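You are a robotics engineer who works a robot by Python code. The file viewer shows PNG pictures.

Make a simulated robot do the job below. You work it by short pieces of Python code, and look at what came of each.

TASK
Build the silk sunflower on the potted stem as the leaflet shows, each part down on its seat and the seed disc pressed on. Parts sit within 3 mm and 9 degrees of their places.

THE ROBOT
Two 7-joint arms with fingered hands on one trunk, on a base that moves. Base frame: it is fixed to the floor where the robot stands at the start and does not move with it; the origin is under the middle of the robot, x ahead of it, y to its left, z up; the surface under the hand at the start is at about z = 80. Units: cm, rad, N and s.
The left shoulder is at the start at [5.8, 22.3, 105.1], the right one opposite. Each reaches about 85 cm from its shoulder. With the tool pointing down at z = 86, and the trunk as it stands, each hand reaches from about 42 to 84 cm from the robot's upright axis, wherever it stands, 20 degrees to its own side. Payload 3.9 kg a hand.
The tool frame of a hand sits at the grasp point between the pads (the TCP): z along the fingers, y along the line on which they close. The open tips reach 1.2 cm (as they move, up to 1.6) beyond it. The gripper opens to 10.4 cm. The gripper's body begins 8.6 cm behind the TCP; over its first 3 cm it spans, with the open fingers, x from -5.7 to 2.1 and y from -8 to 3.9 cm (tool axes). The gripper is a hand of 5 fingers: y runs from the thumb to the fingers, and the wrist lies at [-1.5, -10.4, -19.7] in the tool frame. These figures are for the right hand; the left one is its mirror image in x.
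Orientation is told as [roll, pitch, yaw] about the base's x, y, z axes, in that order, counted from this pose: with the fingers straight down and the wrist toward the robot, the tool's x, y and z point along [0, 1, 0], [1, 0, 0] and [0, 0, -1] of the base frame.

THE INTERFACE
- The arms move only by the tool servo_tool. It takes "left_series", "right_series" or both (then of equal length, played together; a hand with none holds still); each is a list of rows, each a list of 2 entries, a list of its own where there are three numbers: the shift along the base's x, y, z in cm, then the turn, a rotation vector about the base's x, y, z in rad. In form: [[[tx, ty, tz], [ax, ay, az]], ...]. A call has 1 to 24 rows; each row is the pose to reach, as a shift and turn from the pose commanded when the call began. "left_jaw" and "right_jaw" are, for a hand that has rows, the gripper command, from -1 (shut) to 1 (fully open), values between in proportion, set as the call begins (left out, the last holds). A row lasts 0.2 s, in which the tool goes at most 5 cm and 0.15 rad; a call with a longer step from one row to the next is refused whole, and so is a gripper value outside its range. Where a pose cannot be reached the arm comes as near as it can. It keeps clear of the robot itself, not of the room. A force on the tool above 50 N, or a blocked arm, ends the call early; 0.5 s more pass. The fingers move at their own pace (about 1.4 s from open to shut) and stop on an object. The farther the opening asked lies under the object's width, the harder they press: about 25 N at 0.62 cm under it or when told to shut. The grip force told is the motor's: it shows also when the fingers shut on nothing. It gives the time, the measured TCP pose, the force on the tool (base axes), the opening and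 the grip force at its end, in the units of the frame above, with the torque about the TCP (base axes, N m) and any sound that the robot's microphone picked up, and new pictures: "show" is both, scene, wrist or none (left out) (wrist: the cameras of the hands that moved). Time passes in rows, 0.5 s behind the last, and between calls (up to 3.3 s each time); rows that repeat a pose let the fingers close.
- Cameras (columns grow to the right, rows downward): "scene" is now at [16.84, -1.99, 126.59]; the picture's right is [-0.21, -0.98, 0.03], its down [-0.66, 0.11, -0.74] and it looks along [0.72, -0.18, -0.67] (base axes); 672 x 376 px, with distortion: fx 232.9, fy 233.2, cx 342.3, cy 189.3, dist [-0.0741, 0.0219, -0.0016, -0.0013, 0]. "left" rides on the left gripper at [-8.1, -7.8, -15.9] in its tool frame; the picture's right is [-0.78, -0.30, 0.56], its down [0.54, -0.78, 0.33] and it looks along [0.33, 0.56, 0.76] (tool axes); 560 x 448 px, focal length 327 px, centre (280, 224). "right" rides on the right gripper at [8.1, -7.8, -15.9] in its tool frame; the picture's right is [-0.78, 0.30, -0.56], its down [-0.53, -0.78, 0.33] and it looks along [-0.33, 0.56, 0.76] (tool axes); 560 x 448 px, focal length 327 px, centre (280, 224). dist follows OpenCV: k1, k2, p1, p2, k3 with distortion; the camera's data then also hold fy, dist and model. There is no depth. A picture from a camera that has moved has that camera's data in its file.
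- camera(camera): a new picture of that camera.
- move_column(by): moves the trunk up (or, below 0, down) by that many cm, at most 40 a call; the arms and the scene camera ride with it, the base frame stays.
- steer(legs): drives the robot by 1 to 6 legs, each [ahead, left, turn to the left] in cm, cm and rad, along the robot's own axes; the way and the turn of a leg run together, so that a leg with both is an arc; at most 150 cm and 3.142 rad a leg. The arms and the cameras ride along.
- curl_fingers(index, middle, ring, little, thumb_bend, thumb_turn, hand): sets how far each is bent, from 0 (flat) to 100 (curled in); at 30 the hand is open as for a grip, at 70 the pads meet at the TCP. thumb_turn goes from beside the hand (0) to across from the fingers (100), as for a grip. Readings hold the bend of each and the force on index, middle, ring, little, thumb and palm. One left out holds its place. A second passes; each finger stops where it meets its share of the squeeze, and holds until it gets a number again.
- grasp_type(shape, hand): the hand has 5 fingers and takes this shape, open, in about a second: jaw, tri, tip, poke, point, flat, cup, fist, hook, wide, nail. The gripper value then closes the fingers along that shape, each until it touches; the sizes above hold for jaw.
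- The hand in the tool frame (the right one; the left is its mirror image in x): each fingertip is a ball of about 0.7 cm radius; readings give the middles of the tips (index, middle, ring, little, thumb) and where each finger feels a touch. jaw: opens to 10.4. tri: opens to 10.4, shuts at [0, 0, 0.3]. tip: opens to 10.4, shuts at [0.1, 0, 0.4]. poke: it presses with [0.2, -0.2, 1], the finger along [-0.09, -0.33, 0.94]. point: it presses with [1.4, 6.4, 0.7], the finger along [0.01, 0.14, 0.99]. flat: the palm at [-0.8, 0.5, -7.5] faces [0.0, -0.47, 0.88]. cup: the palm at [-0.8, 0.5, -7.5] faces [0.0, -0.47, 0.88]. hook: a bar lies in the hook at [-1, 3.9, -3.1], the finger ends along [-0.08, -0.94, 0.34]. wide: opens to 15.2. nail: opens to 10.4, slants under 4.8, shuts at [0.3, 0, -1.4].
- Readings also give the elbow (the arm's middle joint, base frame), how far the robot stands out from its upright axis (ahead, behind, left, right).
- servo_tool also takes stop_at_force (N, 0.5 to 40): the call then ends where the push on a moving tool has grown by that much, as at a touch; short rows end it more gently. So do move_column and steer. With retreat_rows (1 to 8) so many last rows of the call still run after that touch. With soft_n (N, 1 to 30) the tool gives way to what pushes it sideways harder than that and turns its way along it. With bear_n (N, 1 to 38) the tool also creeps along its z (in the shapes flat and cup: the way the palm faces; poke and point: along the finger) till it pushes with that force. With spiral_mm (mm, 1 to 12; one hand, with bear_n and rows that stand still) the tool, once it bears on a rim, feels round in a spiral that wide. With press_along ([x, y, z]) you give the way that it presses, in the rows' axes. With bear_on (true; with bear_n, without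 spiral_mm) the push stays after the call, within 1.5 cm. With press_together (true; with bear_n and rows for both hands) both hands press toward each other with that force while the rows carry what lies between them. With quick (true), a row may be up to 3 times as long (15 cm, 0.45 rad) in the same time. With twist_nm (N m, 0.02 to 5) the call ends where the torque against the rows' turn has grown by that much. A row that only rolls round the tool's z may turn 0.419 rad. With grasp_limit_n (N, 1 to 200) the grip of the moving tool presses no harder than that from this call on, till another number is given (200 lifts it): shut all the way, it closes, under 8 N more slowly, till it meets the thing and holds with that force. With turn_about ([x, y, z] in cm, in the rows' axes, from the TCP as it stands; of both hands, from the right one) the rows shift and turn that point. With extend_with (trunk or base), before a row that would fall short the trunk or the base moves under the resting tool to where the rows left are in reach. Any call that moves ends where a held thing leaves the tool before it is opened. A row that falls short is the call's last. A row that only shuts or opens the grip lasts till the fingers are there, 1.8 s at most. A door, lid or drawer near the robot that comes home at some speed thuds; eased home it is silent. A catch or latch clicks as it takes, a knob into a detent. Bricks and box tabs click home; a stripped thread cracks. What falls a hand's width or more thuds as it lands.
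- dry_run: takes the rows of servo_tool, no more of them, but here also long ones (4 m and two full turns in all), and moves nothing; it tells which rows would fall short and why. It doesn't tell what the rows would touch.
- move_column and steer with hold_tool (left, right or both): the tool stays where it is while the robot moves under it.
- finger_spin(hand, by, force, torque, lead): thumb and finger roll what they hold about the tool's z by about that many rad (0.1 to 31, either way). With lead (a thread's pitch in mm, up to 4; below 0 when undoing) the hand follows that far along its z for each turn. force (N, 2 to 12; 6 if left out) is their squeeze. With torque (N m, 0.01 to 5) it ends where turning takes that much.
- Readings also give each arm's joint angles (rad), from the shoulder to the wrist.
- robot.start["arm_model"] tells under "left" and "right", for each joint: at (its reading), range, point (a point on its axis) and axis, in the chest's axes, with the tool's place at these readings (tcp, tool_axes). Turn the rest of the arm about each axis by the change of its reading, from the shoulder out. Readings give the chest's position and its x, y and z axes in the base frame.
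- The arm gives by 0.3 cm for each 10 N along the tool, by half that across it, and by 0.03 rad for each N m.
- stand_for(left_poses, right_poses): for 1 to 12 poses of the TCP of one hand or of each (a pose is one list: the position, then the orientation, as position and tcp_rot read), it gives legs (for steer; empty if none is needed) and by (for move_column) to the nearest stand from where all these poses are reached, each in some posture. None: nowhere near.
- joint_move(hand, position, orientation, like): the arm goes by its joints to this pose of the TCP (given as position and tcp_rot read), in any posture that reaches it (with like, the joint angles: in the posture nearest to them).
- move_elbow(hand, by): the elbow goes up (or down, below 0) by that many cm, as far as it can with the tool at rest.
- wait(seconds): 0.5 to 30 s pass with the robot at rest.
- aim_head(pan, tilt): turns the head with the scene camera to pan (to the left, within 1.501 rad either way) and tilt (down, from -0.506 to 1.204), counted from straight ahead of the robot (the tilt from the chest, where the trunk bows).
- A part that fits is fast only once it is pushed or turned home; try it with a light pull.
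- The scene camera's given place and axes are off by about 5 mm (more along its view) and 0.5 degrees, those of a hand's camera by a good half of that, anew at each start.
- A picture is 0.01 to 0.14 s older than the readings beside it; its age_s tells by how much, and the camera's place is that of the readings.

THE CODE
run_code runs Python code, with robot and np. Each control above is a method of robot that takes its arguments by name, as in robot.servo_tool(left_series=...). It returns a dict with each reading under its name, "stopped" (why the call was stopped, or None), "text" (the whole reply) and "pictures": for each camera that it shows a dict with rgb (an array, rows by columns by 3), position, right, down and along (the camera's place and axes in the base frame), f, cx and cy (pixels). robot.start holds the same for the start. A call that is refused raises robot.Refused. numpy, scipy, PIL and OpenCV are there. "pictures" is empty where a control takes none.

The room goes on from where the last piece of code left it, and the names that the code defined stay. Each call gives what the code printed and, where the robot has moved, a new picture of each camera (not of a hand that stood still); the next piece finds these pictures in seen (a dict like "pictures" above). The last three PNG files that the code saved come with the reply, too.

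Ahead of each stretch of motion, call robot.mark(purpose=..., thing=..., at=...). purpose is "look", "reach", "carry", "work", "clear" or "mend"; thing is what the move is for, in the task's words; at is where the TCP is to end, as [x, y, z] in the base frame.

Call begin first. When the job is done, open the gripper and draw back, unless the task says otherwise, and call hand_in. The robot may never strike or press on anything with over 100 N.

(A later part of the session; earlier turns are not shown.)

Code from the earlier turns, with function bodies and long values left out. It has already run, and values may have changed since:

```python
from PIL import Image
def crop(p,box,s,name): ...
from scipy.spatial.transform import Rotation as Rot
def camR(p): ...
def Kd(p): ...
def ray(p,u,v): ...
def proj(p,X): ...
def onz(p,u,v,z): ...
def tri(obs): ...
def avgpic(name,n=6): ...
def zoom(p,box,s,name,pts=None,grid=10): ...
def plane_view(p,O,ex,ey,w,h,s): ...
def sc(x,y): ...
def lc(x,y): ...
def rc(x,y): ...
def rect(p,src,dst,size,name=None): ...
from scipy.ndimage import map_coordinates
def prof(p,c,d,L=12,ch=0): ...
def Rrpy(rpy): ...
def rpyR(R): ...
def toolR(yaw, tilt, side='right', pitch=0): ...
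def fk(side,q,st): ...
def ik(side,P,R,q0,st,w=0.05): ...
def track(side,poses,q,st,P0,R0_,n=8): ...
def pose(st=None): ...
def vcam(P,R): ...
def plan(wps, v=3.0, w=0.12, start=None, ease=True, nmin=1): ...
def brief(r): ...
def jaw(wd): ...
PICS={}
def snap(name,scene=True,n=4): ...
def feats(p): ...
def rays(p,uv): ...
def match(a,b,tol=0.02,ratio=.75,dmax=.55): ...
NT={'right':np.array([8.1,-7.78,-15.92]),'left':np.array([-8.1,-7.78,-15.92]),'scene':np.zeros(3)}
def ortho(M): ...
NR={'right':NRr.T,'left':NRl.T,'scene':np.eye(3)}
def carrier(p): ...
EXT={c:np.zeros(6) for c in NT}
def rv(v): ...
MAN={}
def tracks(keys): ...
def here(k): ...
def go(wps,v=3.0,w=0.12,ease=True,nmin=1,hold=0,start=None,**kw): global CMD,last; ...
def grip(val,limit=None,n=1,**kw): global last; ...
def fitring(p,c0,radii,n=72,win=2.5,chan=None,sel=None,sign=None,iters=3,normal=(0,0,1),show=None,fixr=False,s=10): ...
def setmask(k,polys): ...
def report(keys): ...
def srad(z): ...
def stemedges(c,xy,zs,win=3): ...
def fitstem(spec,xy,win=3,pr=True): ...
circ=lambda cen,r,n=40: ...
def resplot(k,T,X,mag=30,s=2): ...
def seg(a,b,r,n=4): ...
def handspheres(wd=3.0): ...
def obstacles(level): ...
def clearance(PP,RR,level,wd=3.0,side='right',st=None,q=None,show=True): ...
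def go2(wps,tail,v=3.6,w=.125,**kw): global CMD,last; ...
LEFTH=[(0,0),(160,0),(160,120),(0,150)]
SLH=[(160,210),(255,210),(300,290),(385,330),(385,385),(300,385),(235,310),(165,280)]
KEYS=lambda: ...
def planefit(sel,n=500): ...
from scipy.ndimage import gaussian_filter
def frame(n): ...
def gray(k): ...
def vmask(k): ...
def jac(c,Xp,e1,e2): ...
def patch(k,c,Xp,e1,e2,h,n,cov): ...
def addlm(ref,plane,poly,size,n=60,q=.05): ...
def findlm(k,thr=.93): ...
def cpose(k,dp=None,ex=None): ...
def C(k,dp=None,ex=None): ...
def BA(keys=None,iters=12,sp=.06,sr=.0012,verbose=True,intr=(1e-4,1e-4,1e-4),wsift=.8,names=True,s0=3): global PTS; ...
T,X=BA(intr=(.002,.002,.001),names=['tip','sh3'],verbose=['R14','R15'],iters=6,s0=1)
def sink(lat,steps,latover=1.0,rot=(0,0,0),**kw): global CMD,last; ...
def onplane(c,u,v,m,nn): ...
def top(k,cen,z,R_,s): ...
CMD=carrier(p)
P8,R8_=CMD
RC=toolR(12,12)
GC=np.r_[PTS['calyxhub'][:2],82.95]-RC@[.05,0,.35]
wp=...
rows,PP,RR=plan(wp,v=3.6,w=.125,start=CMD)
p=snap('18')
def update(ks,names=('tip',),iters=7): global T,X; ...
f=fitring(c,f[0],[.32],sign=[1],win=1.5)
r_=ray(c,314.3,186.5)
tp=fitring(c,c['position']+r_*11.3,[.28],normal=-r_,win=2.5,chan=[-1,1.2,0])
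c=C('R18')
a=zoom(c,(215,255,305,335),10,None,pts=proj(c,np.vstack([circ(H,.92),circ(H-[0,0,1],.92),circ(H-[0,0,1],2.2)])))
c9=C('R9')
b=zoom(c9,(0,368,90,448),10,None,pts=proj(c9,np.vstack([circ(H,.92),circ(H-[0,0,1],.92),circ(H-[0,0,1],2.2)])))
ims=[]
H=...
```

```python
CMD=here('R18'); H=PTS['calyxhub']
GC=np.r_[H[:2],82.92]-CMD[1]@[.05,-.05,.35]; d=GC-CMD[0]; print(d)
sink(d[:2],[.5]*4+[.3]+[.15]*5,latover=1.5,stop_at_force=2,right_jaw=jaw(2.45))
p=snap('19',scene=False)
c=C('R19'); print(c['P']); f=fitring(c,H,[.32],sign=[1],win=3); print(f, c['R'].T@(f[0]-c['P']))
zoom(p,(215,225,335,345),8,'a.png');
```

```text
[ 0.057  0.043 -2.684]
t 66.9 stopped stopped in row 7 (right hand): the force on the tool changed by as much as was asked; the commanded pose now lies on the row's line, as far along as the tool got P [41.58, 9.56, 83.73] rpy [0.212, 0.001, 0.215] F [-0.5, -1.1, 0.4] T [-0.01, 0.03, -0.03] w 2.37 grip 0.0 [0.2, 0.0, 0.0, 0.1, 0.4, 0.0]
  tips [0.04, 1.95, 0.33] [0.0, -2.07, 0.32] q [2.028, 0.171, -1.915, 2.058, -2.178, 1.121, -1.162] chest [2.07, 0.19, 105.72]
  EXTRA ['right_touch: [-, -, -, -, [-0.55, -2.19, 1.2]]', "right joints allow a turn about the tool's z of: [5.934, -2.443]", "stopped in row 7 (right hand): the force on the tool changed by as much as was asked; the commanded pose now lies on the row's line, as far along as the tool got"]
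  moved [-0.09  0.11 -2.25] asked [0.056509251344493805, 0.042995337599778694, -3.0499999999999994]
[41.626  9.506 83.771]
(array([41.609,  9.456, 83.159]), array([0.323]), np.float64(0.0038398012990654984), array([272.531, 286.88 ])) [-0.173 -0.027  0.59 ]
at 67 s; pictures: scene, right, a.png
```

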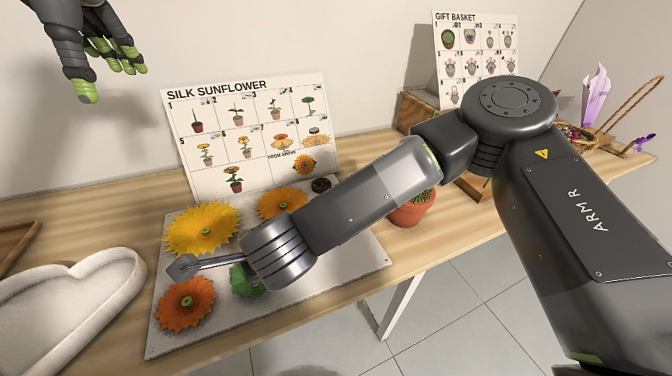

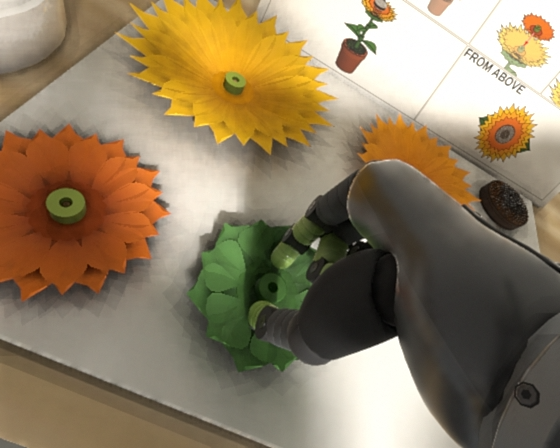

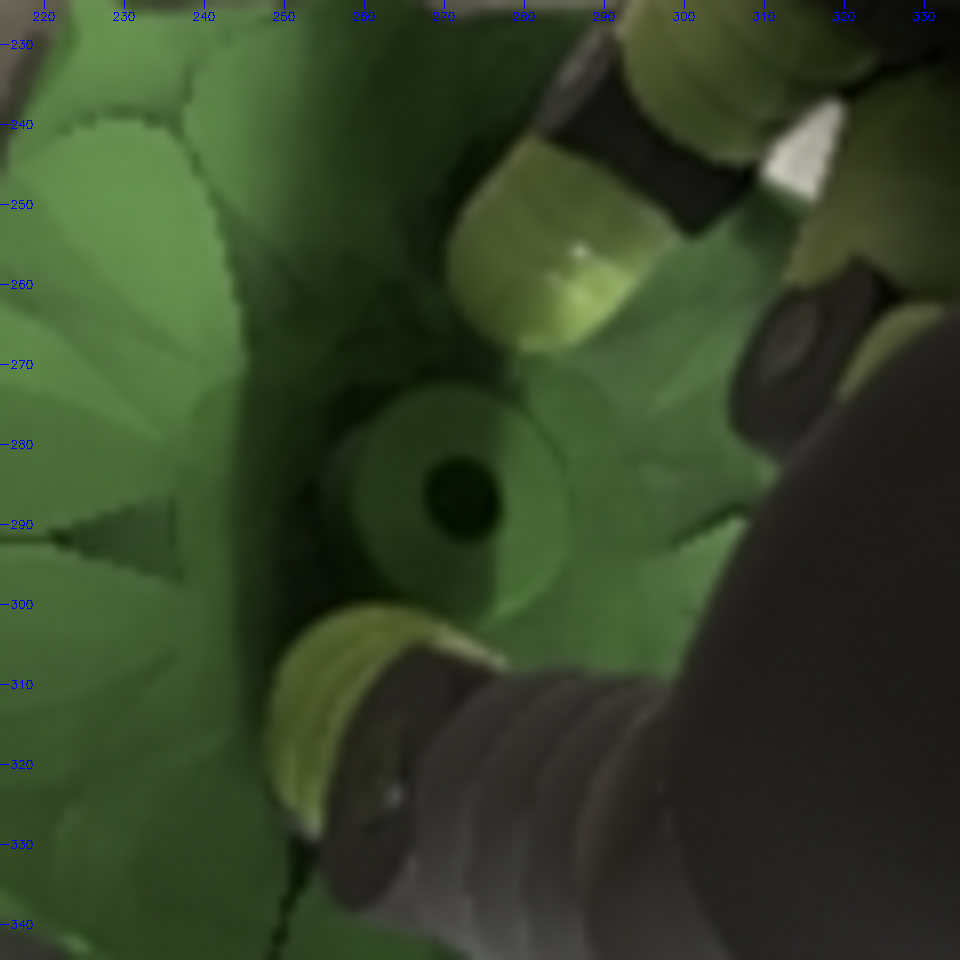

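```python
c=C('R19'); CMD=(c['P'],c['R']); RC=toolR(12,7)
tgt=np.r_[f[0][:2],0]-RC@[.05,-.05,.4]; d=tgt-CMD[0]; d[2]=0; print(d)
dr=Rot.from_matrix(RC@CMD[1].T).as_rotvec()
rows=[[(d*.5+[0,0,.05]).tolist(),(dr*.5).tolist()],[d.tolist(),dr.tolist()]]+[[(d-[0,0,.12*k]).tolist(),dr.tolist()] for k in range(1,7)]
last=robot.servo_tool(right_series=rows,right_jaw=jaw(1.95),grasp_limit_n=8,stop_at_force=3); brief(last)
p=snap('20',scene=False)
c=C('R20'); print(c['P']); f=fitring(c,H,[.32],sign=[1],win=3); print(f, c['R'].T@(f[0]-c['P']))
zoom(p,(215,225,335,345),8,'a.png');
```

```text
[ 0.052 -0.136  0.   ]
t 68.4 stopped stopped in row 5 (right hand): the force on the tool changed by as much as was asked; the commanded pose now lies on the row's line, as far along as the tool got P [41.66, 9.32, 83.67] rpy [0.122, -0.001, 0.214] F [0.4, 1.1, 2.6] T [0.0, 0.0, 0.02] w 2.13 grip 5.1 [2.8, 0.0, 0.1, 0.1, 2.0, 0.0]
  tips [0.1, 1.25, 0.26] [0.12, -1.36, 0.22] q [2.059, 0.117, -1.92, 2.028, -2.121, 1.175, -1.203] chest [2.07, 0.2, 105.72]
  EXTRA ['right_touch: [[-0.12, 1.08, 0.56], -, -, -, [0.15, -0.8, 0.45]]', "right joints allow a turn about the tool's z of: [5.76, -0.873]", "stopped in row 5 (right hand): the force on the tool changed by as much as was asked; the commanded pose now lies on the row's line, as far along as the tool got"]
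[41.726  9.283 83.634]
(array([41.751,  9.382, 83.159]), array([0.312]), np.float64(0.010987654238205163), array([271.163, 283.87 ])) [0.033 0.045 0.484]
at 68 s; pictures: scene, right, a.png
```

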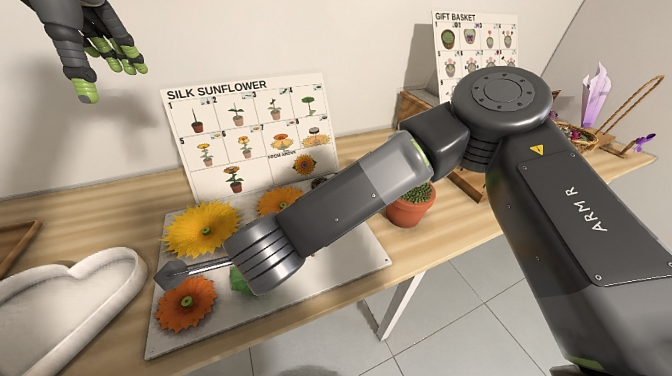

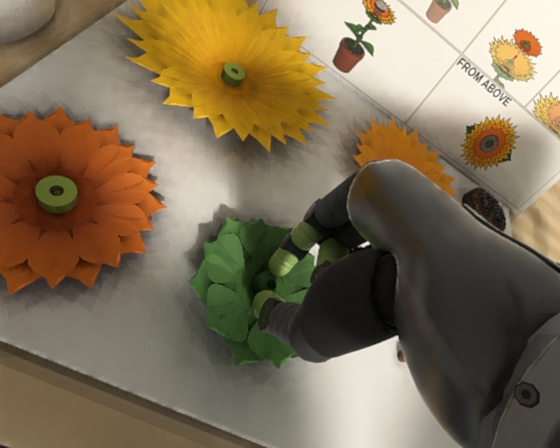

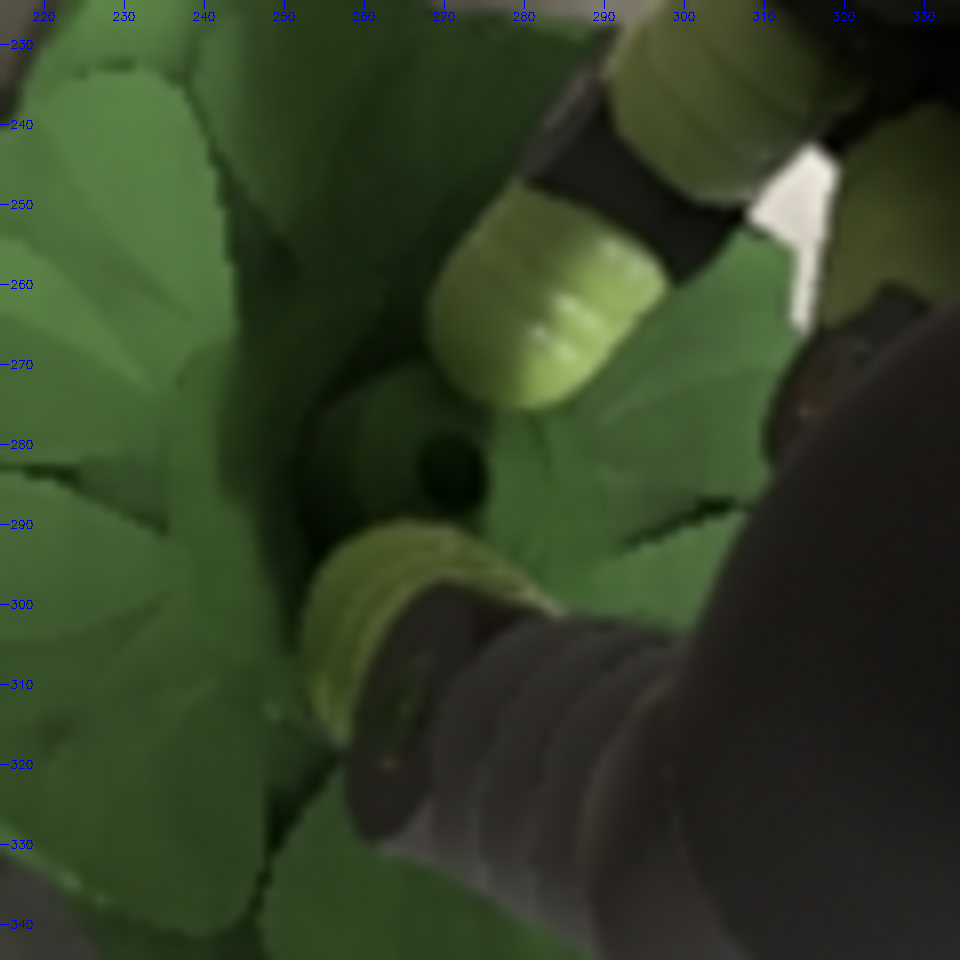

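```python
last=robot.servo_tool(right_series=[[[0,0,0],[0,0,0]]]*4,bear_n=6,press_along=[0,0,-1]); brief(last)
p=snap('21',scene=False)
c=C('R21'); print(c['P']); f=fitring(c,H,[.32],sign=[1],win=3); print(f, c['R'].T@(f[0]-c['P']))
zoom(p,(215,225,335,345),8,'a.png');
```

```text
t 69.4 stopped None P [41.62, 9.37, 83.63] rpy [0.123, -0.003, 0.214] F [-0.7, 1.4, 4.6] T [0.01, -0.01, 0.01] w 2.13 grip 4.7 [4.8, 0.0, 0.0, 0.1, 3.7, 0.0]
  tips [0.05, 1.36, 0.3] [0.12, -1.36, 0.22] q [2.056, 0.117, -1.922, 2.03, -2.129, 1.173, -1.199] chest [2.03, 0.21, 105.73]
  EXTRA ['left_mean force: [-0.01, -0.33, 0.14]', 'right_mean force: [0.36, 0.55, 3.82]', 'right_touch: [[-0.08, 0.94, 0.5], -, -, -, [0.13, -0.8, 0.38]]', "right joints allow a turn about the tool's z of: [5.76, -0.873]"]
[41.718  9.348 83.553]
(array([41.752,  9.446, 83.159]), array([0.31]), np.float64(0.010888875678730175), array([271.855, 283.431])) [0.039 0.053 0.402]
at 69 s; pictures: scene, a.png
```

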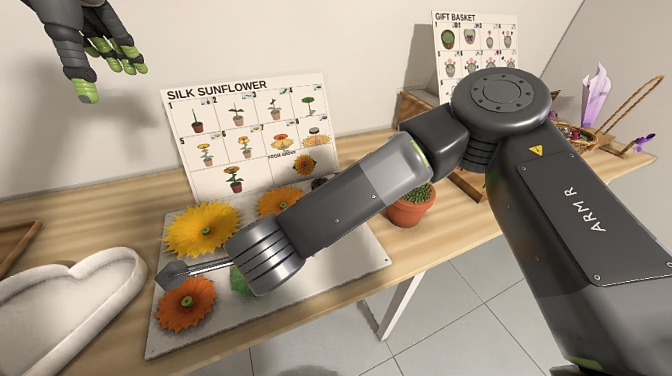

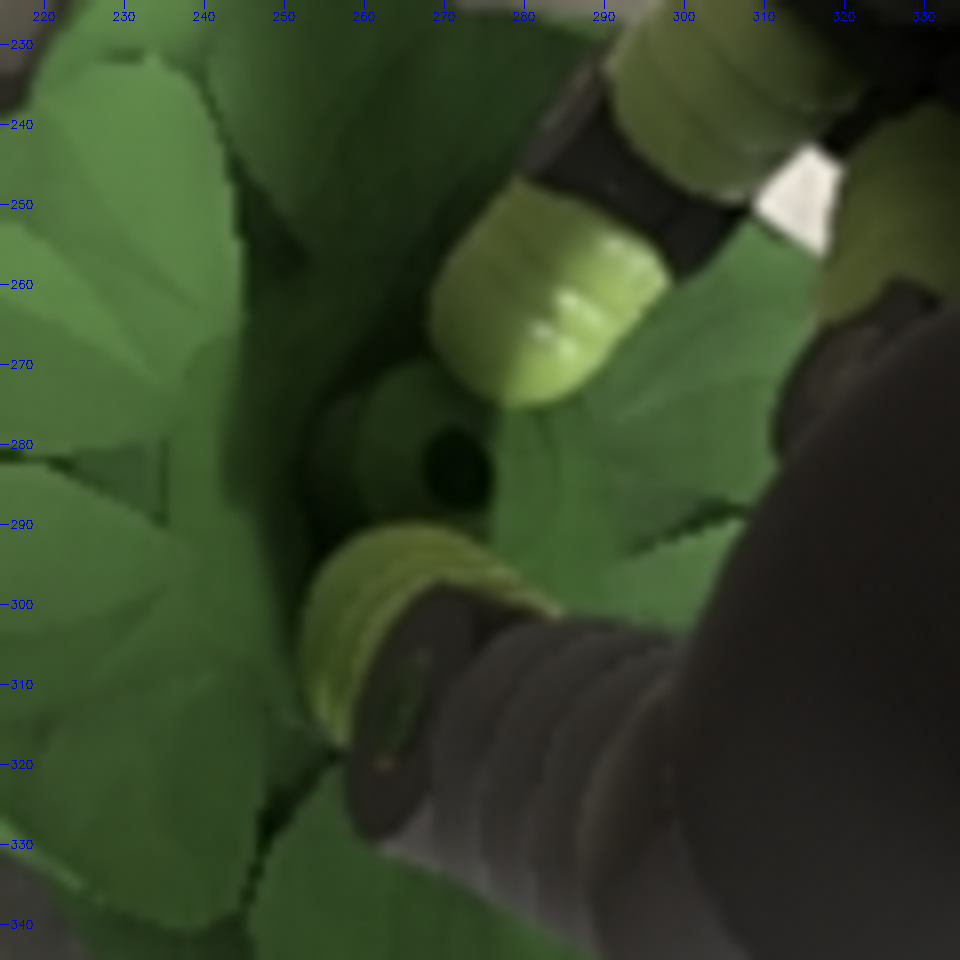

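```python
robot.mark(purpose='mend',thing='green calyx',at=[41.4,9.5,85.5])
CMD=(c['P'],c['R']); RC=toolR(12,3)
go([(np.r_[H[:2],86.0]-RC@[.3,0,0],RC)],v=1.0,right_jaw=jaw(2.8))
last=robot.grasp_type(shape='nail',hand='right'); brief(last)
last=robot.servo_tool(right_series=[[[0,0,-.1*k],[0,0,0]] for k in range(1,7)],right_jaw=jaw(2.85)); brief(last); print(last['right_fingertips'],last['right_bend'])
p=snap('22')
zoom(p,(200,200,380,380),6,'a.png');
```

```text
t 70.5 stopped None P [41.72, 9.16, 85.85] rpy [0.05, 0.005, 0.209] F [-0.8, 0.6, -0.8] T [0.0, 0.04, 0.04] w 2.69 grip 0.0 [0.0, 0.0, 0.0, 0.1, 0.0, 0.1]
  tips [-0.03, 2.07, 0.43] [0.07, -2.13, 0.4] q [2.119, 0.086, -1.885, 2.0, -2.007, 1.232, -1.272] chest [2.08, 0.21, 105.72]
  EXTRA ["right joints allow a turn about the tool's z of: [5.76, -1.047]"]
  cmd [41.691  9.244 85.984] [0.052 0.    0.209]
t 71.4 stopped None P [41.72, 9.17, 85.86] rpy [0.05, 0.005, 0.209] F [0.8, -0.3, -0.3] T [0.0, 0.02, -0.01] w 9.75 grip 0.0 [0.0, 0.1, 0.0, 0.0, 0.0, 0.0]
  tips [0.01, 5.8, 0.21] [0.02, -5.89, 0.18] q [2.121, 0.086, -1.885, 2.0, -2.007, 1.232, -1.271] chest [2.07, 0.21, 105.72]
t 73.2 stopped None P [41.72, 9.12, 85.19] rpy [0.05, 0.005, 0.208] F [0.1, -0.6, 0.3] T [0.0, -0.03, 0.01] w 3.16 grip 1.0 [0.0, 0.0, 0.0, 0.1, 0.0, 0.1]
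  tips [0.17, 2.18, -1.37] [0.22, -2.39, -1.53] q [2.108, 0.082, -1.895, 2.002, -2.025, 1.23, -1.26] chest [2.08, 0.21, 105.72]
  EXTRA ["right joints allow a turn about the tool's z of: [5.76, -1.047]"]
[[0.17, 2.18, -1.37], [-0.95, -0.45, -4.73], [-2.41, -0.67, -5.45], [-3.52, -0.82, -6.21], [0.22, -2.39, -1.53]] [70.0, 93.0, 95.0, 96.0, 50.0, 100.0]
at 73 s; pictures: scene, right, a.png
```

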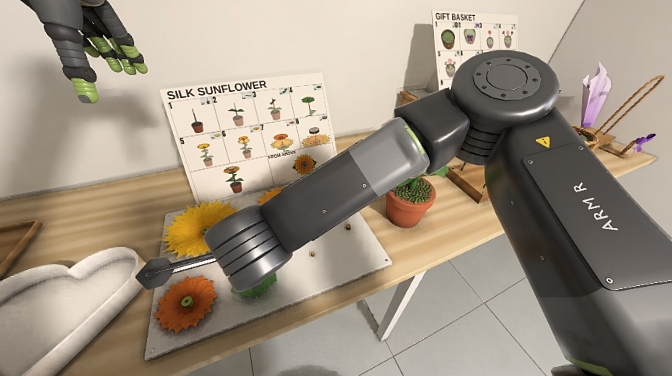

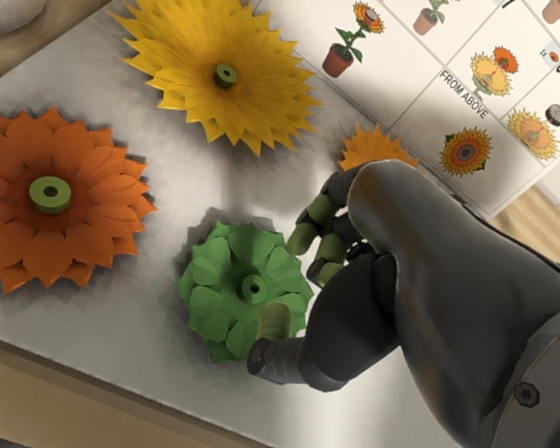

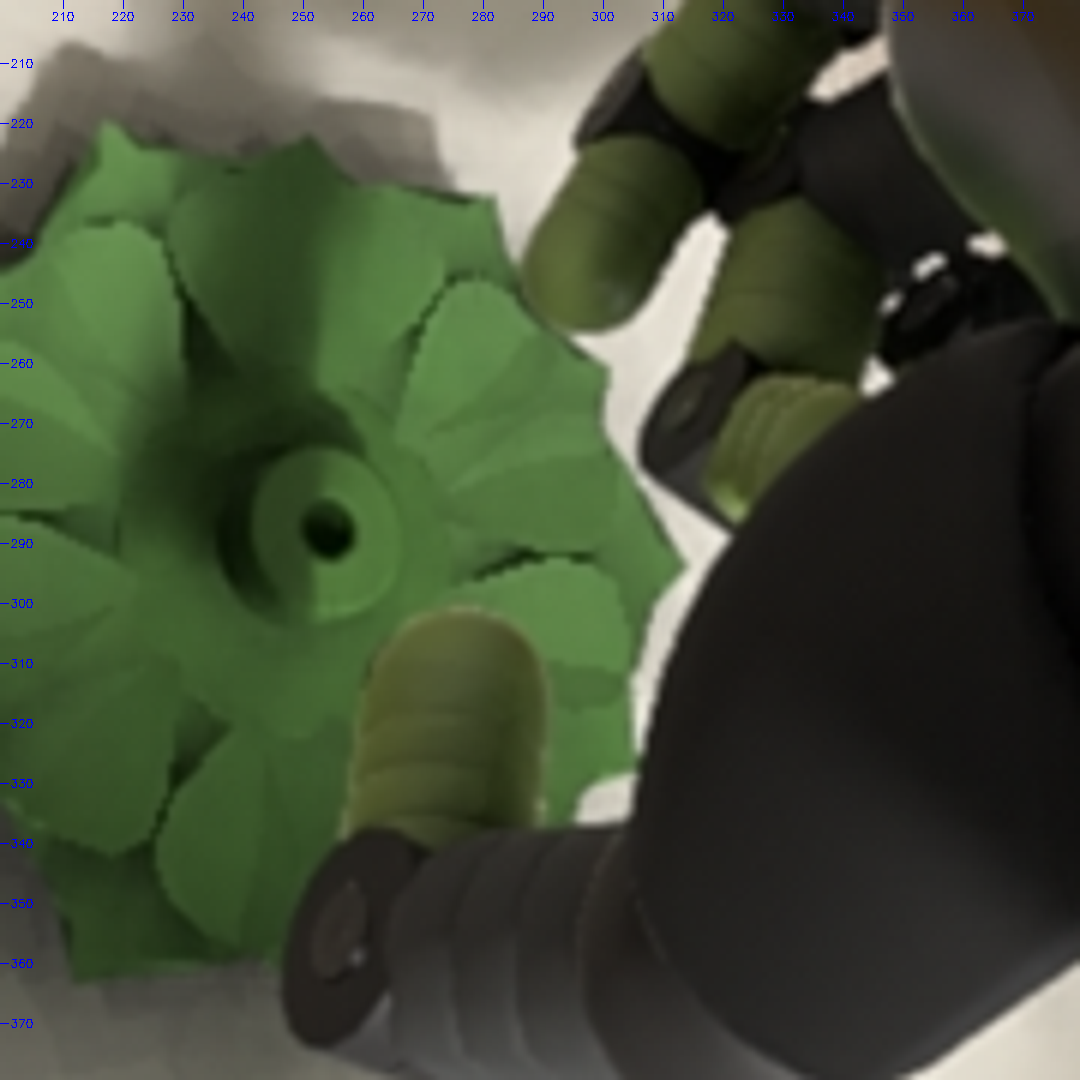

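```python
ex=EXT['right']; Rc=rv(ex[3:6])@NR['right']
TC=dict(position=NT['right']+ex[:3],right=Rc[:,0],down=Rc[:,1],along=Rc[:,2],f=327.2,cx=279.5,cy=223.5)
def onx(u,v,x):
    r=ray(TC,u,v); return TC['position']+r*(x-TC['position'][0])/r[0]
print('thumb IP cap',[onx(256,355,x) for x in (1.0,1.2)])
print('thumb tip ball centre',[onx(275.5,315,x) for x in (0.1,.25)],'proj of reading',proj(TC,[0.22,-2.39,-1.53]))
print('index tip ball',[onx(298,243,x) for x in (.1,.25)],proj(TC,[0.17,2.18,-1.37]),'DIP cap',[onx(301,215,x) for x in (.9,1.1)])
print('middle DIP cap',[onx(313,267,x) for x in (-.3,-.1)])
print('tip shape: thumb IP cap',[onx(265,316,x) for x in (.9,1.1)],'ball',onx(268,305,.1),proj(TC,[0.12,-1.36,0.22]),'index ball',onx(280,263,.05),proj(TC,[.05,1.36,.3]))
# sepal heights: tips seen in R18 and R9
c=C('R22'); f=fitring(c,H,[.32],sign=[1],win=3); print(f)
zoom(C('R9'),(0,300,130,448),7,'a.png'); zoom(C('R22'),(170,210,320,370),7,'b.png'); zoom(PICS['S22'],(130,190,330,320),7,'c.png');
```

```text
thumb IP cap [array([ 1.   , -4.683, -2.419]), array([ 1.2  , -4.774, -2.798])]
thumb tip ball centre [array([ 0.1  , -2.225, -1.344]), array([ 0.25 , -2.331, -1.616])] proj of reading [274.679 316.539]
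index tip ball [array([ 0.1  ,  2.413, -1.23 ]), array([ 0.25 ,  2.22 , -1.505])] [297.477 244.899] DIP cap [array([ 0.9  ,  3.699, -1.968]), array([ 1.1  ,  3.376, -2.354])]
middle DIP cap [array([-0.3  ,  0.5  , -2.898]), array([-0.1  ,  0.3  , -3.207])]
tip shape: thumb IP cap [array([ 0.9  , -2.719, -1.819]), array([ 1.1  , -2.863, -2.21 ])] ball [ 0.1   -1.475 -0.166] [264.753 303.96 ] index ball [0.05  1.449 0.256] [279.179 264.383]
(array([41.553,  9.509, 83.159]), array([0.307]), np.float64(0.0056789760060447225), array([254.35 , 287.852]))
at 73 s; pictures: a.png, b.png, c.png
```

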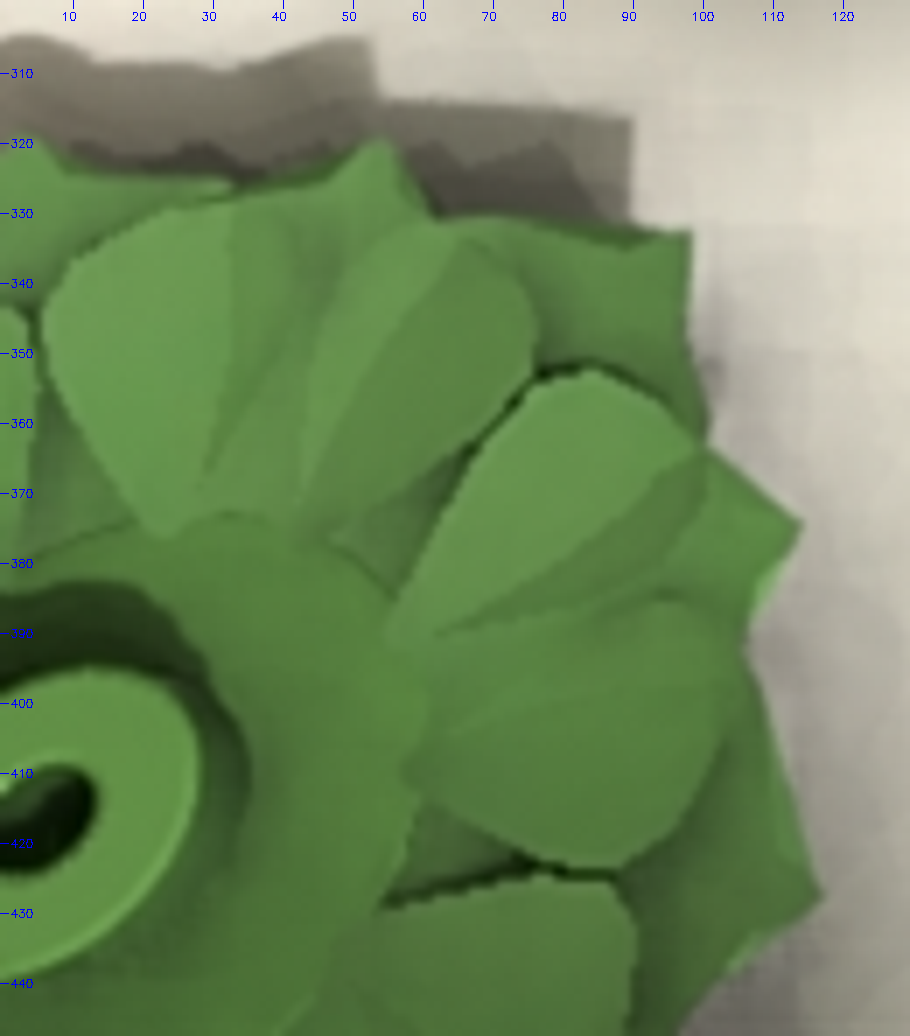

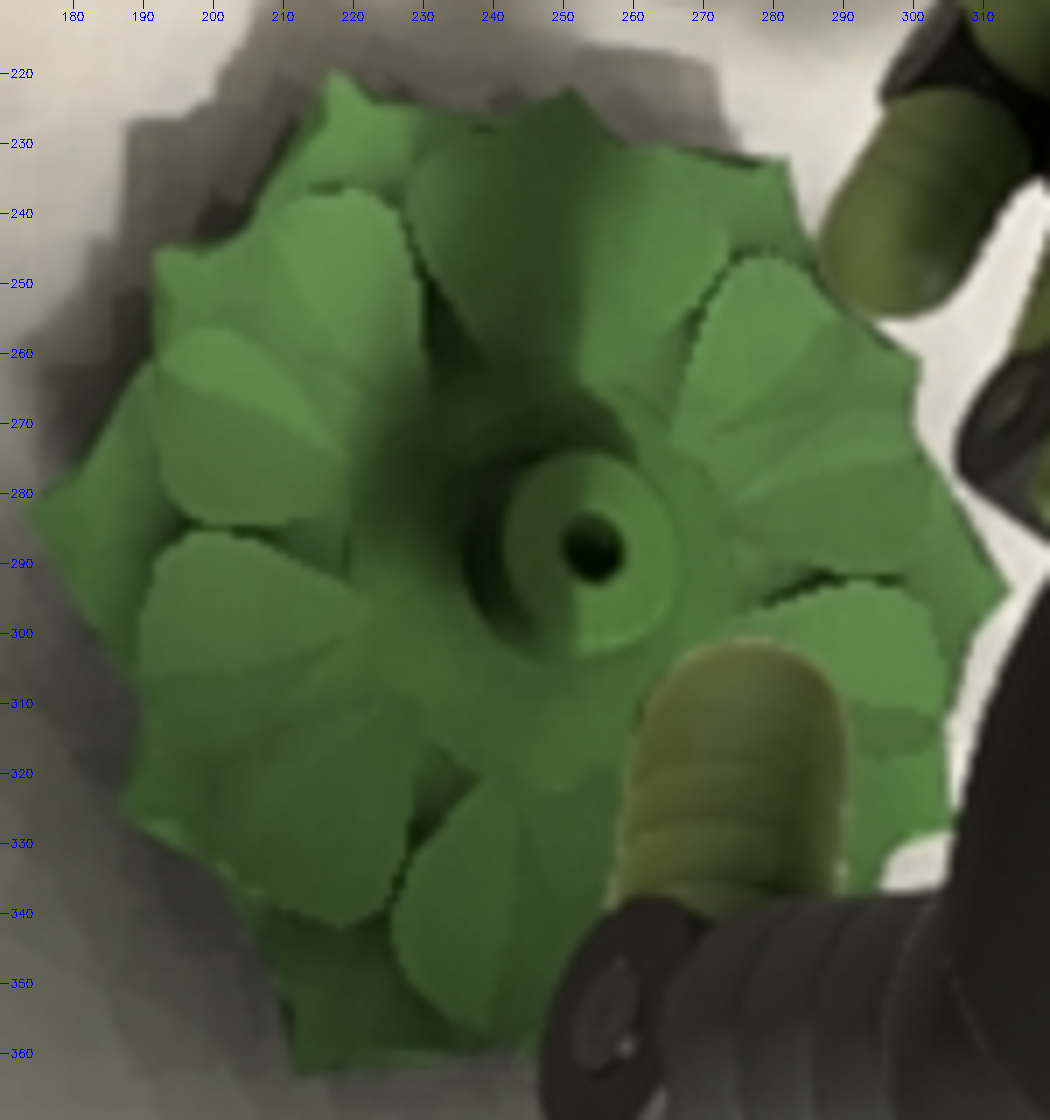

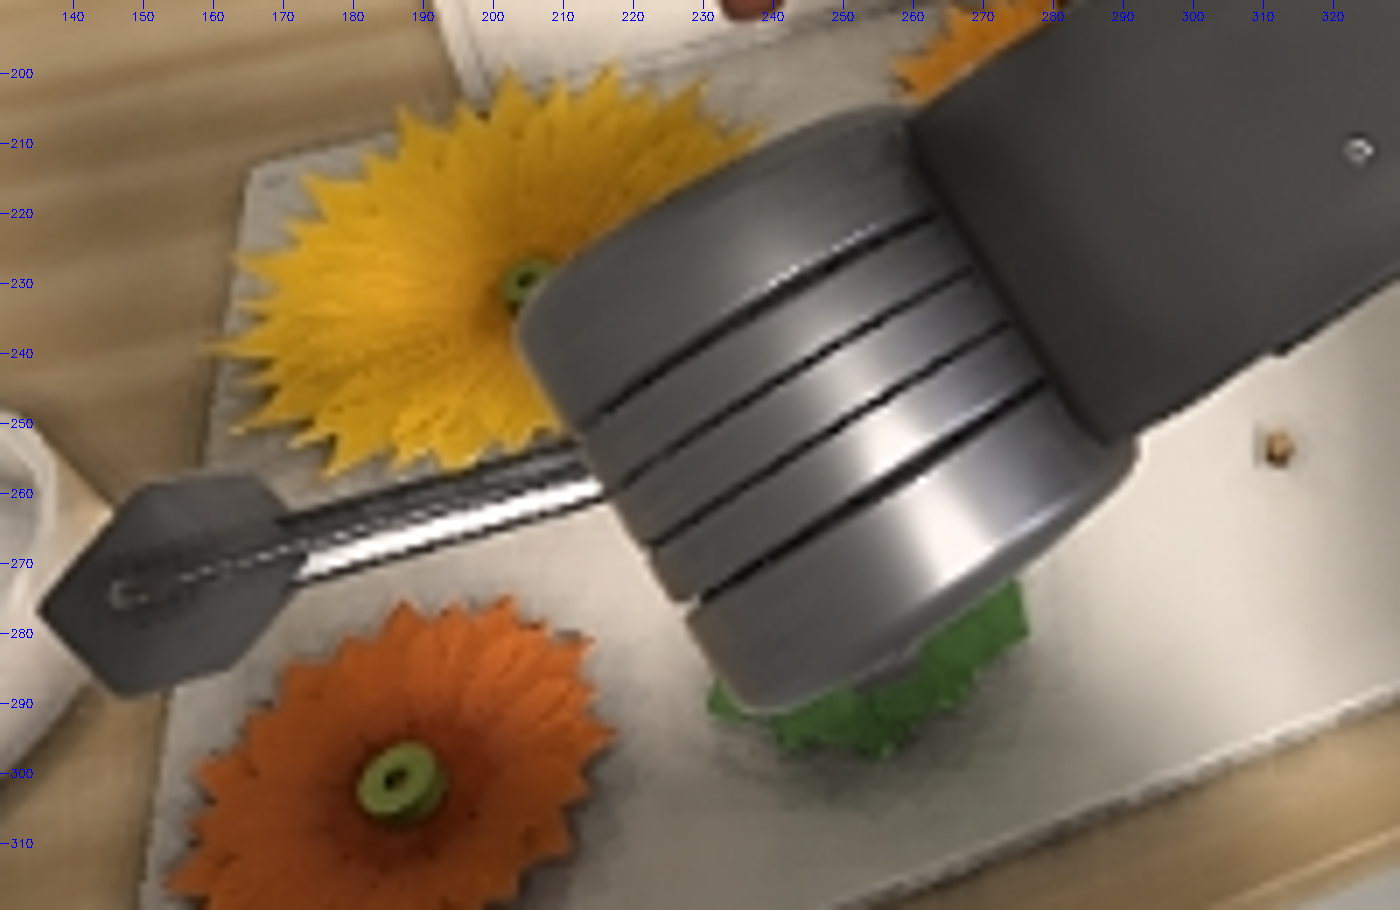

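```python
c9,c22=C('R9'),C('R22')
for a,b in [((54,319.5),(251,222)),((98.5,332.5),(282,232.3)),((114,374.5),(301,261)),((117,427),(314,294)),((84,352),(278,245.8)),((77,353),(274,247)),((88,424.5),(298,293)),((77,423.5),(289,292.5)),((54,429.5),(277.5,296)),((57,386),(266,269)),((100,364),(291,257)),((66,333),(267,235))]:
    Xp,e=tri([(c9,*a),(c22,*b)]); print(np.linalg.norm(Xp[:2]-H[:2]).round(2),Xp[2].round(2),e)
# profiles of the rings from their tips and from silhouettes
for nm,k1,k2,R_ in [('yellowhub','L0','R18',9),('orangehub','L0','R9',7.2),('redhub','S15','R18',5.3)]:
    Hh_=PTS[nm]; best=[]
    for r_ in np.arange(1.5,R_+.3,.75):
        sc2=[]
        zs=np.arange(80.8,85,.05)
        for z in zs:
            th=np.arange(0,6.28,.02); v=[]
            for k in (k1,k2):
                pp=np.stack([np.c_[Hh_[0]+(r_+dr)*np.cos(th),Hh_[1]+(r_+dr)*np.sin(th),np.full(len(th),z+dr*.3)] for dr in (-.3,0,.3)])
                uv=proj(C(k),pp); g=map_coordinates(gaussian_filter(gray(k),.8),[uv[...,1],uv[...,0]],order=1,mode='nearest'); g=g-gaussian_filter(g,(0,6),mode='wrap'); v.append(g.ravel())
            sc2.append(np.corrcoef(*v)[0,1])
        best.append((round(r_,1),round(zs[np.argmax(sc2)],2),round(max(sc2),2)))
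    print(nm,[tuple(map(float,b)) for b in best])
```

```text
7.53 76.23 [array([-7.43, -8.37]), array([-1.66,  8.63])]
5.99 79.22 [array([-21.46, -18.55]), array([-0.8 , 22.15])]
3.99 82.66 [array([-27.68, -23.88]), array([ 0.65, 28.29])]
3.97 85.1 [array([-29.36, -28.25]), array([ 1.75, 31.03])]
4.4 80.16 [array([-16.9 , -16.51]), array([-1.47, 18.35])]
4.25 79.99 [array([-14.4 , -14.79]), array([-1.67, 16.01])]
2.97 84.32 [array([-19.57, -21.6 ]), array([-0.58, 22.26])]
2.51 83.81 [array([-15.94, -18.58]), array([-1.11, 18.73])]
1.84 83.65 [array([ -9.95, -13.2 ]), array([-1.44, 12.54])]
2.08 81.18 [array([ -9.05, -11.07]), array([-1.63, 11.  ])]
3.99 81.52 [array([-20.69, -19.55]), array([-0.8 , 22.16])]
5.66 78.68 [array([-10.24, -11.16]), array([-1.82, 11.67])]
yellowhub [(1.5, 80.8, 0.26), (2.2, 81.4, 0.49), (3.0, 81.8, 0.34), (3.8, 82.05, 0.39), (4.5, 82.3, 0.52), (5.2, 82.55, 0.56), (6.0, 82.85, 0.69), (6.8, 83.15, 0.7), (7.5, 83.35, 0.22), (8.2, 81.45, 0.05), (9.0, 85.0, 0.07)]
orangehub [(1.5, 81.25, 0.26), (2.2, 81.35, 0.85), (3.0, 81.6, 0.83), (3.8, 81.85, 0.78), (4.5, 82.1, 0.82), (5.2, 82.3, 0.81), (6.0, 82.5, 0.48), (6.8, 82.45, 0.2)]
redhub [(1.5, 81.5, 0.41), (2.2, 81.5, 0.7), (3.0, 81.8, 0.76), (3.8, 81.7, 0.63), (4.5, 81.55, 0.38), (5.2, 81.8, 0.4)]
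at 73 s; pictures: none, as the robot has not moved
```

```python
for a,b in [((54,319.5),(301,261)),((98.5,332.5),(314,294)),((84,352),(298,293)),((77,353),(289,292.5)),((65,367),(282,294.5)),((3,343),(274,247)),((66,333),(298,274))]:
    Xp,e=tri([(c9,*a),(c22,*b)]); print(np.linalg.norm(Xp[:2]-H[:2]).round(2),Xp[2].round(2),e)
def profile(Hh_,k1,k2,rs,th,z0,z1):
    best=[]
    for r_ in rs:
        sc2=[]; zs=np.arange(z0,z1,.05)
        for z in zs:
            v=[]
            for k in (k1,k2):
                pp=np.stack([np.c_[Hh_[0]+(r_+dr)*np.cos(th),Hh_[1]+(r_+dr)*np.sin(th),np.full(len(th),z+dr*.3)] for dr in (-.2,0,.2)])
                uv=proj(C(k),pp); g=map_coordinates(gaussian_filter(gray(k),.8),[uv[...,1],uv[...,0]],order=1,mode='nearest'); g=g-gaussian_filter(g,(0,6),mode='nearest'); v.append(g.ravel())
            sc2.append(np.corrcoef(*v)[0,1])
        best.append((float(round(r_,1)),float(round(zs[np.argmax(sc2)],2)),float(round(max(sc2),2))))
    return best
print(profile(H,'R9','R22',np.arange(1.6,4.5,.35),np.arange(-2,.5,.02),81.8,84.2))
```

```text
4.42 83.25 [array([2.16, 3.47]), array([ 0.9 , -2.96])]
4.91 82.99 [array([2.68, 4.69]), array([ 1.08, -4.1 ])]
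3.83 82.48 [array([1.47, 2.49]), array([ 0.54, -2.21])]
3.5 81.94 [array([2.65, 4.72]), array([ 1.11, -4.12])]
2.72 82.18 [array([2.47, 4.43]), array([ 1.01, -3.84])]
3.33 83.28 [array([1.53, 2.29]), array([ 0.6 , -1.94])]
4.04 82.78 [array([2.02, 3.35]), array([ 0.82, -2.9 ])]
[(1.6, 82.2, 0.61), (2.0, 82.95, 0.36), (2.3, 83.0, 0.51), (2.7, 83.1, 0.32), (3.0, 83.25, 0.23), (3.4, 83.4, 0.18), (3.7, 83.9, 0.07), (4.1, 83.85, 0.32), (4.4, 81.8, 0.26)]
at 73 s; pictures: none, as the robot has not moved
```

```python
c=C('R22'); CMD=(c['P'],c['R']); f=fitring(c,H,[.32],sign=[1],win=3)
GC=np.r_[f[0][:2],83.05]-CMD[1]@[.25,-.1,-1.45]; d=GC-CMD[0]; print(d)
robot.mark(purpose='reach',thing='green calyx',at=GC.round(1).tolist())
sink(d[:2],[.5]*5+[.3]+[.15]*8,latover=2.0,stop_at_force=2.5,right_jaw=jaw(2.45))
p=snap('23',scene=False)
c=C('R23'); print(c['P']); f=fitring(c,H,[.32],sign=[1],win=3); print(f, c['R'].T@(f[0]-c['P']))
zoom(p,(225,215,355,375),7,'a.png');
```

```text
[ 0.004  0.21  -3.599]
t 76.2 stopped stopped in row 13 (right hand): the force on the tool changed by as much as was asked; the commanded pose now lies on the row's line, as far along as the tool got P [41.49, 9.55, 81.72] rpy [0.05, 0.005, 0.208] F [0.5, -0.3, 1.7] T [-0.01, -0.04, 0.0] w 2.47 grip 0.1 [1.3, 0.0, 0.0, 0.0, 0.5, 0.1]
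  tips [0.21, 1.98, -1.43] [0.19, -1.97, -1.48] q [2.042, 0.051, -1.95, 1.988, -2.114, 1.22, -1.208] chest [2.07, 0.23, 105.72]
  EXTRA ['right_touch: [[0.5, 2.36, -0.63], -, -, -, [-0.04, -4.38, -1.12]]', "right joints allow a turn about the tool's z of: [5.585, -1.047]", "stopped in row 13 (right hand): the force on the tool changed by as much as was asked; the commanded pose now lies on the row's line, as far along as the tool got"]
  moved [-0.23  0.43 -3.47] asked [0.004487319968291104, 0.2104529432393072, -3.999999999999999]
[41.501  9.521 81.741]
(array([41.441,  9.526, 83.159]), array([0.31]), np.float64(0.005107201868200323), array([288.269, 278.523])) [ 0.087 -0.065 -1.414]
at 76 s; pictures: scene, right, a.png
```

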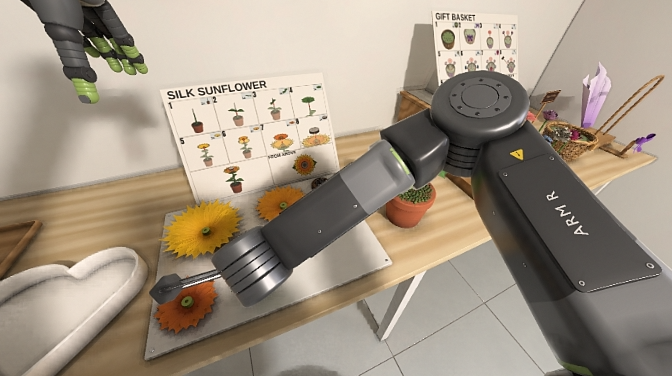

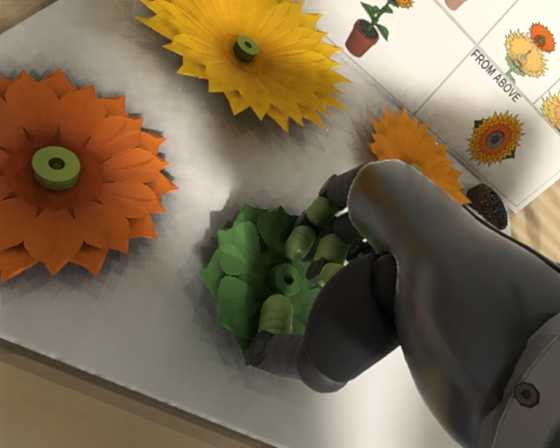

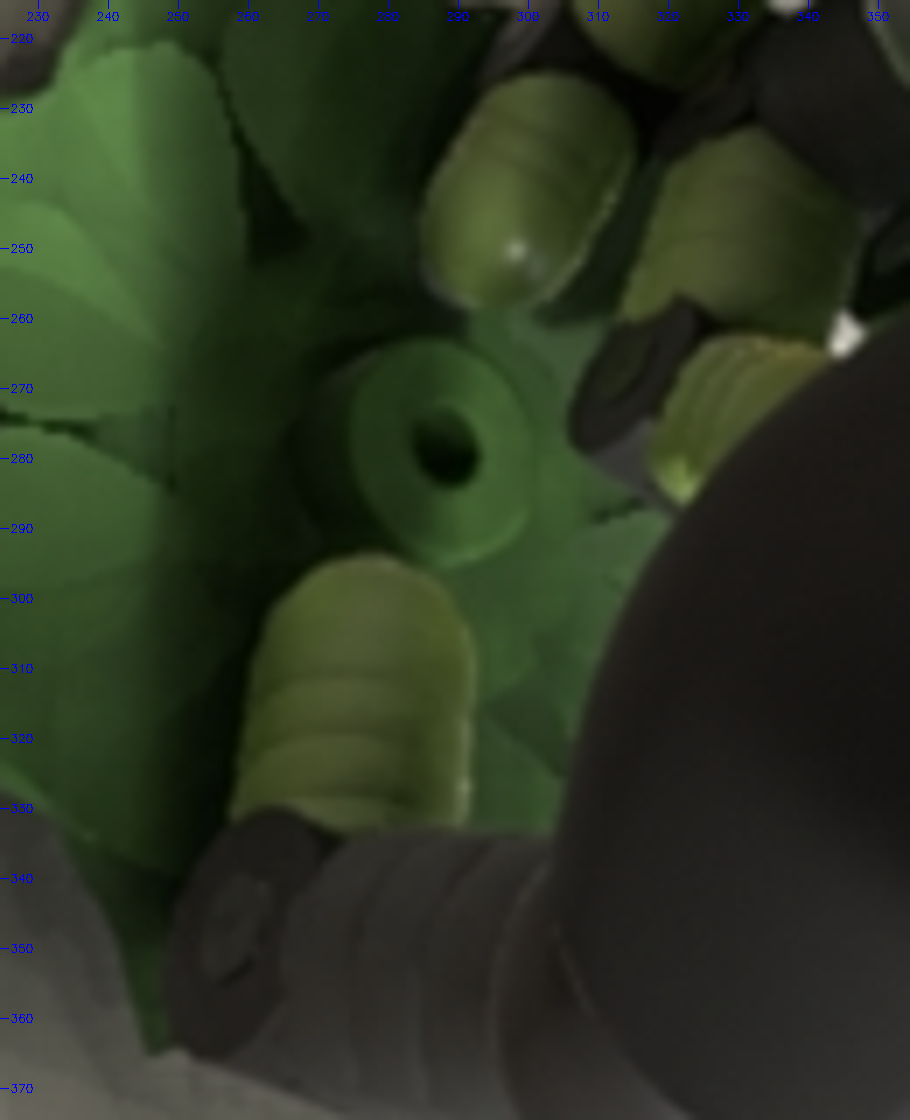

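```python
last=robot.servo_tool(right_series=[[[0,0,0],[0,0,0]]]*3,right_jaw=-1,grasp_limit_n=6,bear_n=3); brief(last)
p=snap('24',scene=False)
c=C('R24'); print(c['P']); f=fitring(c,f[0],[.32],sign=[1],win=3); print(f, c['R'].T@(f[0]-c['P']))
zoom(p,(225,215,355,375),7,'a.png');
```

```text
t 78.3 stopped None P [41.55, 9.49, 81.69] rpy [0.05, 0.003, 0.209] F [-0.3, -0.7, 3.3] T [0.03, -0.01, -0.01] w 1.37 grip 5.8 [6.1, 0.0, 0.0, 0.0, 6.5, 0.0]
  tips [0.22, 1.29, -1.45] [0.25, -1.54, -1.53] q [2.039, 0.049, -1.951, 1.986, -2.117, 1.218, -1.208] chest [2.05, 0.21, 105.72]
  EXTRA ['left_mean force: [0.01, 0.12, -0.36]', 'right_mean force: [-0.1, 0.09, 3.31]', 'right_touch: [[-0.02, 0.84, -0.89], -, -, -, [0.21, -1.0, -1.3]]', "right joints allow a turn about the tool's z of: [5.585, -1.047]"]
[41.619  9.472 81.644]
(array([41.514,  9.509, 83.159]), array([0.306]), np.float64(0.006596117065879037), array([288.448, 278.317])) [ 0.133 -0.1   -1.509]
at 78 s; pictures: scene, right, a.png
```

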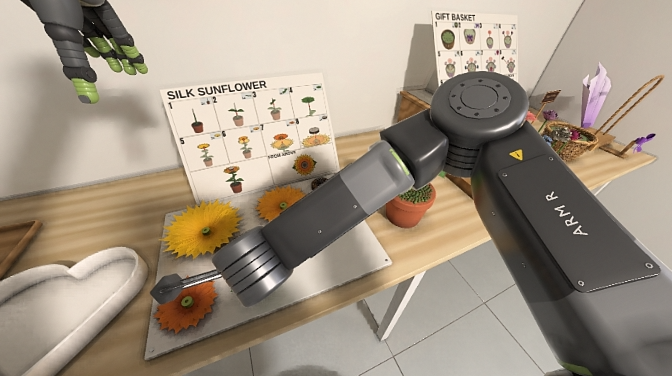

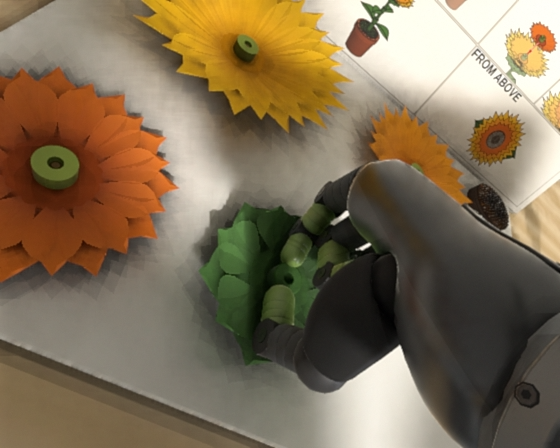

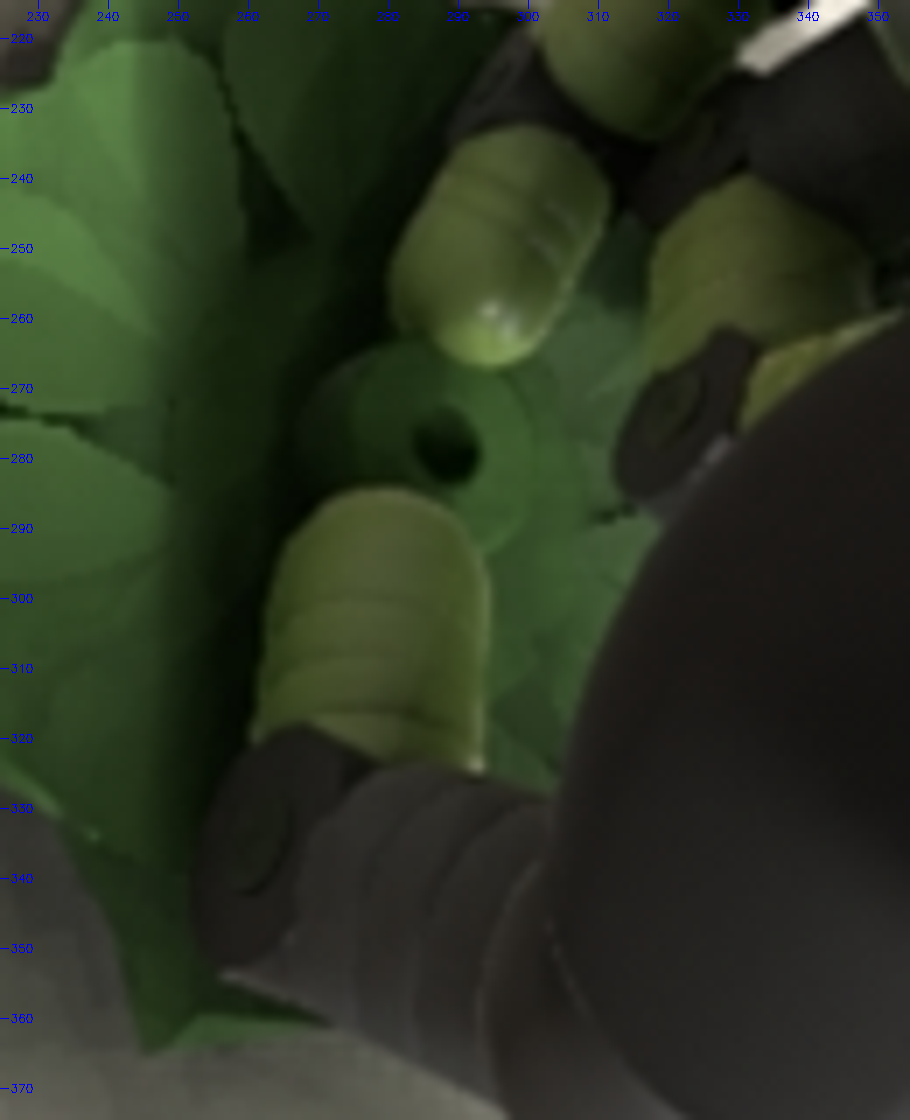

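```python
robot.mark(purpose='carry',thing='green calyx',at=[53.6,-27.9,103.6])
CMD=(c['P'],c['R'])
last=robot.servo_tool(right_series=[[[0,0,z],[0,0,0]] for z in (.5,1.2,2.0,2.9,3.8)]); brief(last)
p=snap('25')
zoom(p,(180,180,380,390),5,'a.png');
```

```text
t 79.8 stopped None P [41.63, 9.44, 85.44] rpy [0.05, 0.005, 0.209] F [0.4, -0.2, 1.0] T [-0.02, 0.0, 0.05] w 1.26 grip 5.8 [5.1, 0.0, 0.1, 0.0, 5.0, 0.1]
  tips [0.28, 1.3, -1.31] [0.25, -1.54, -1.53] q [2.105, 0.077, -1.885, 1.993, -2.021, 1.237, -1.267] chest [2.07, 0.21, 105.72]
  EXTRA ['right_touch: [[0.0, 0.82, -1.01], -, -, -, [0.27, -0.93, -1.29]]', "right joints allow a turn about the tool's z of: [5.76, -1.047]"]
at 80 s; pictures: scene, right, a.png
```

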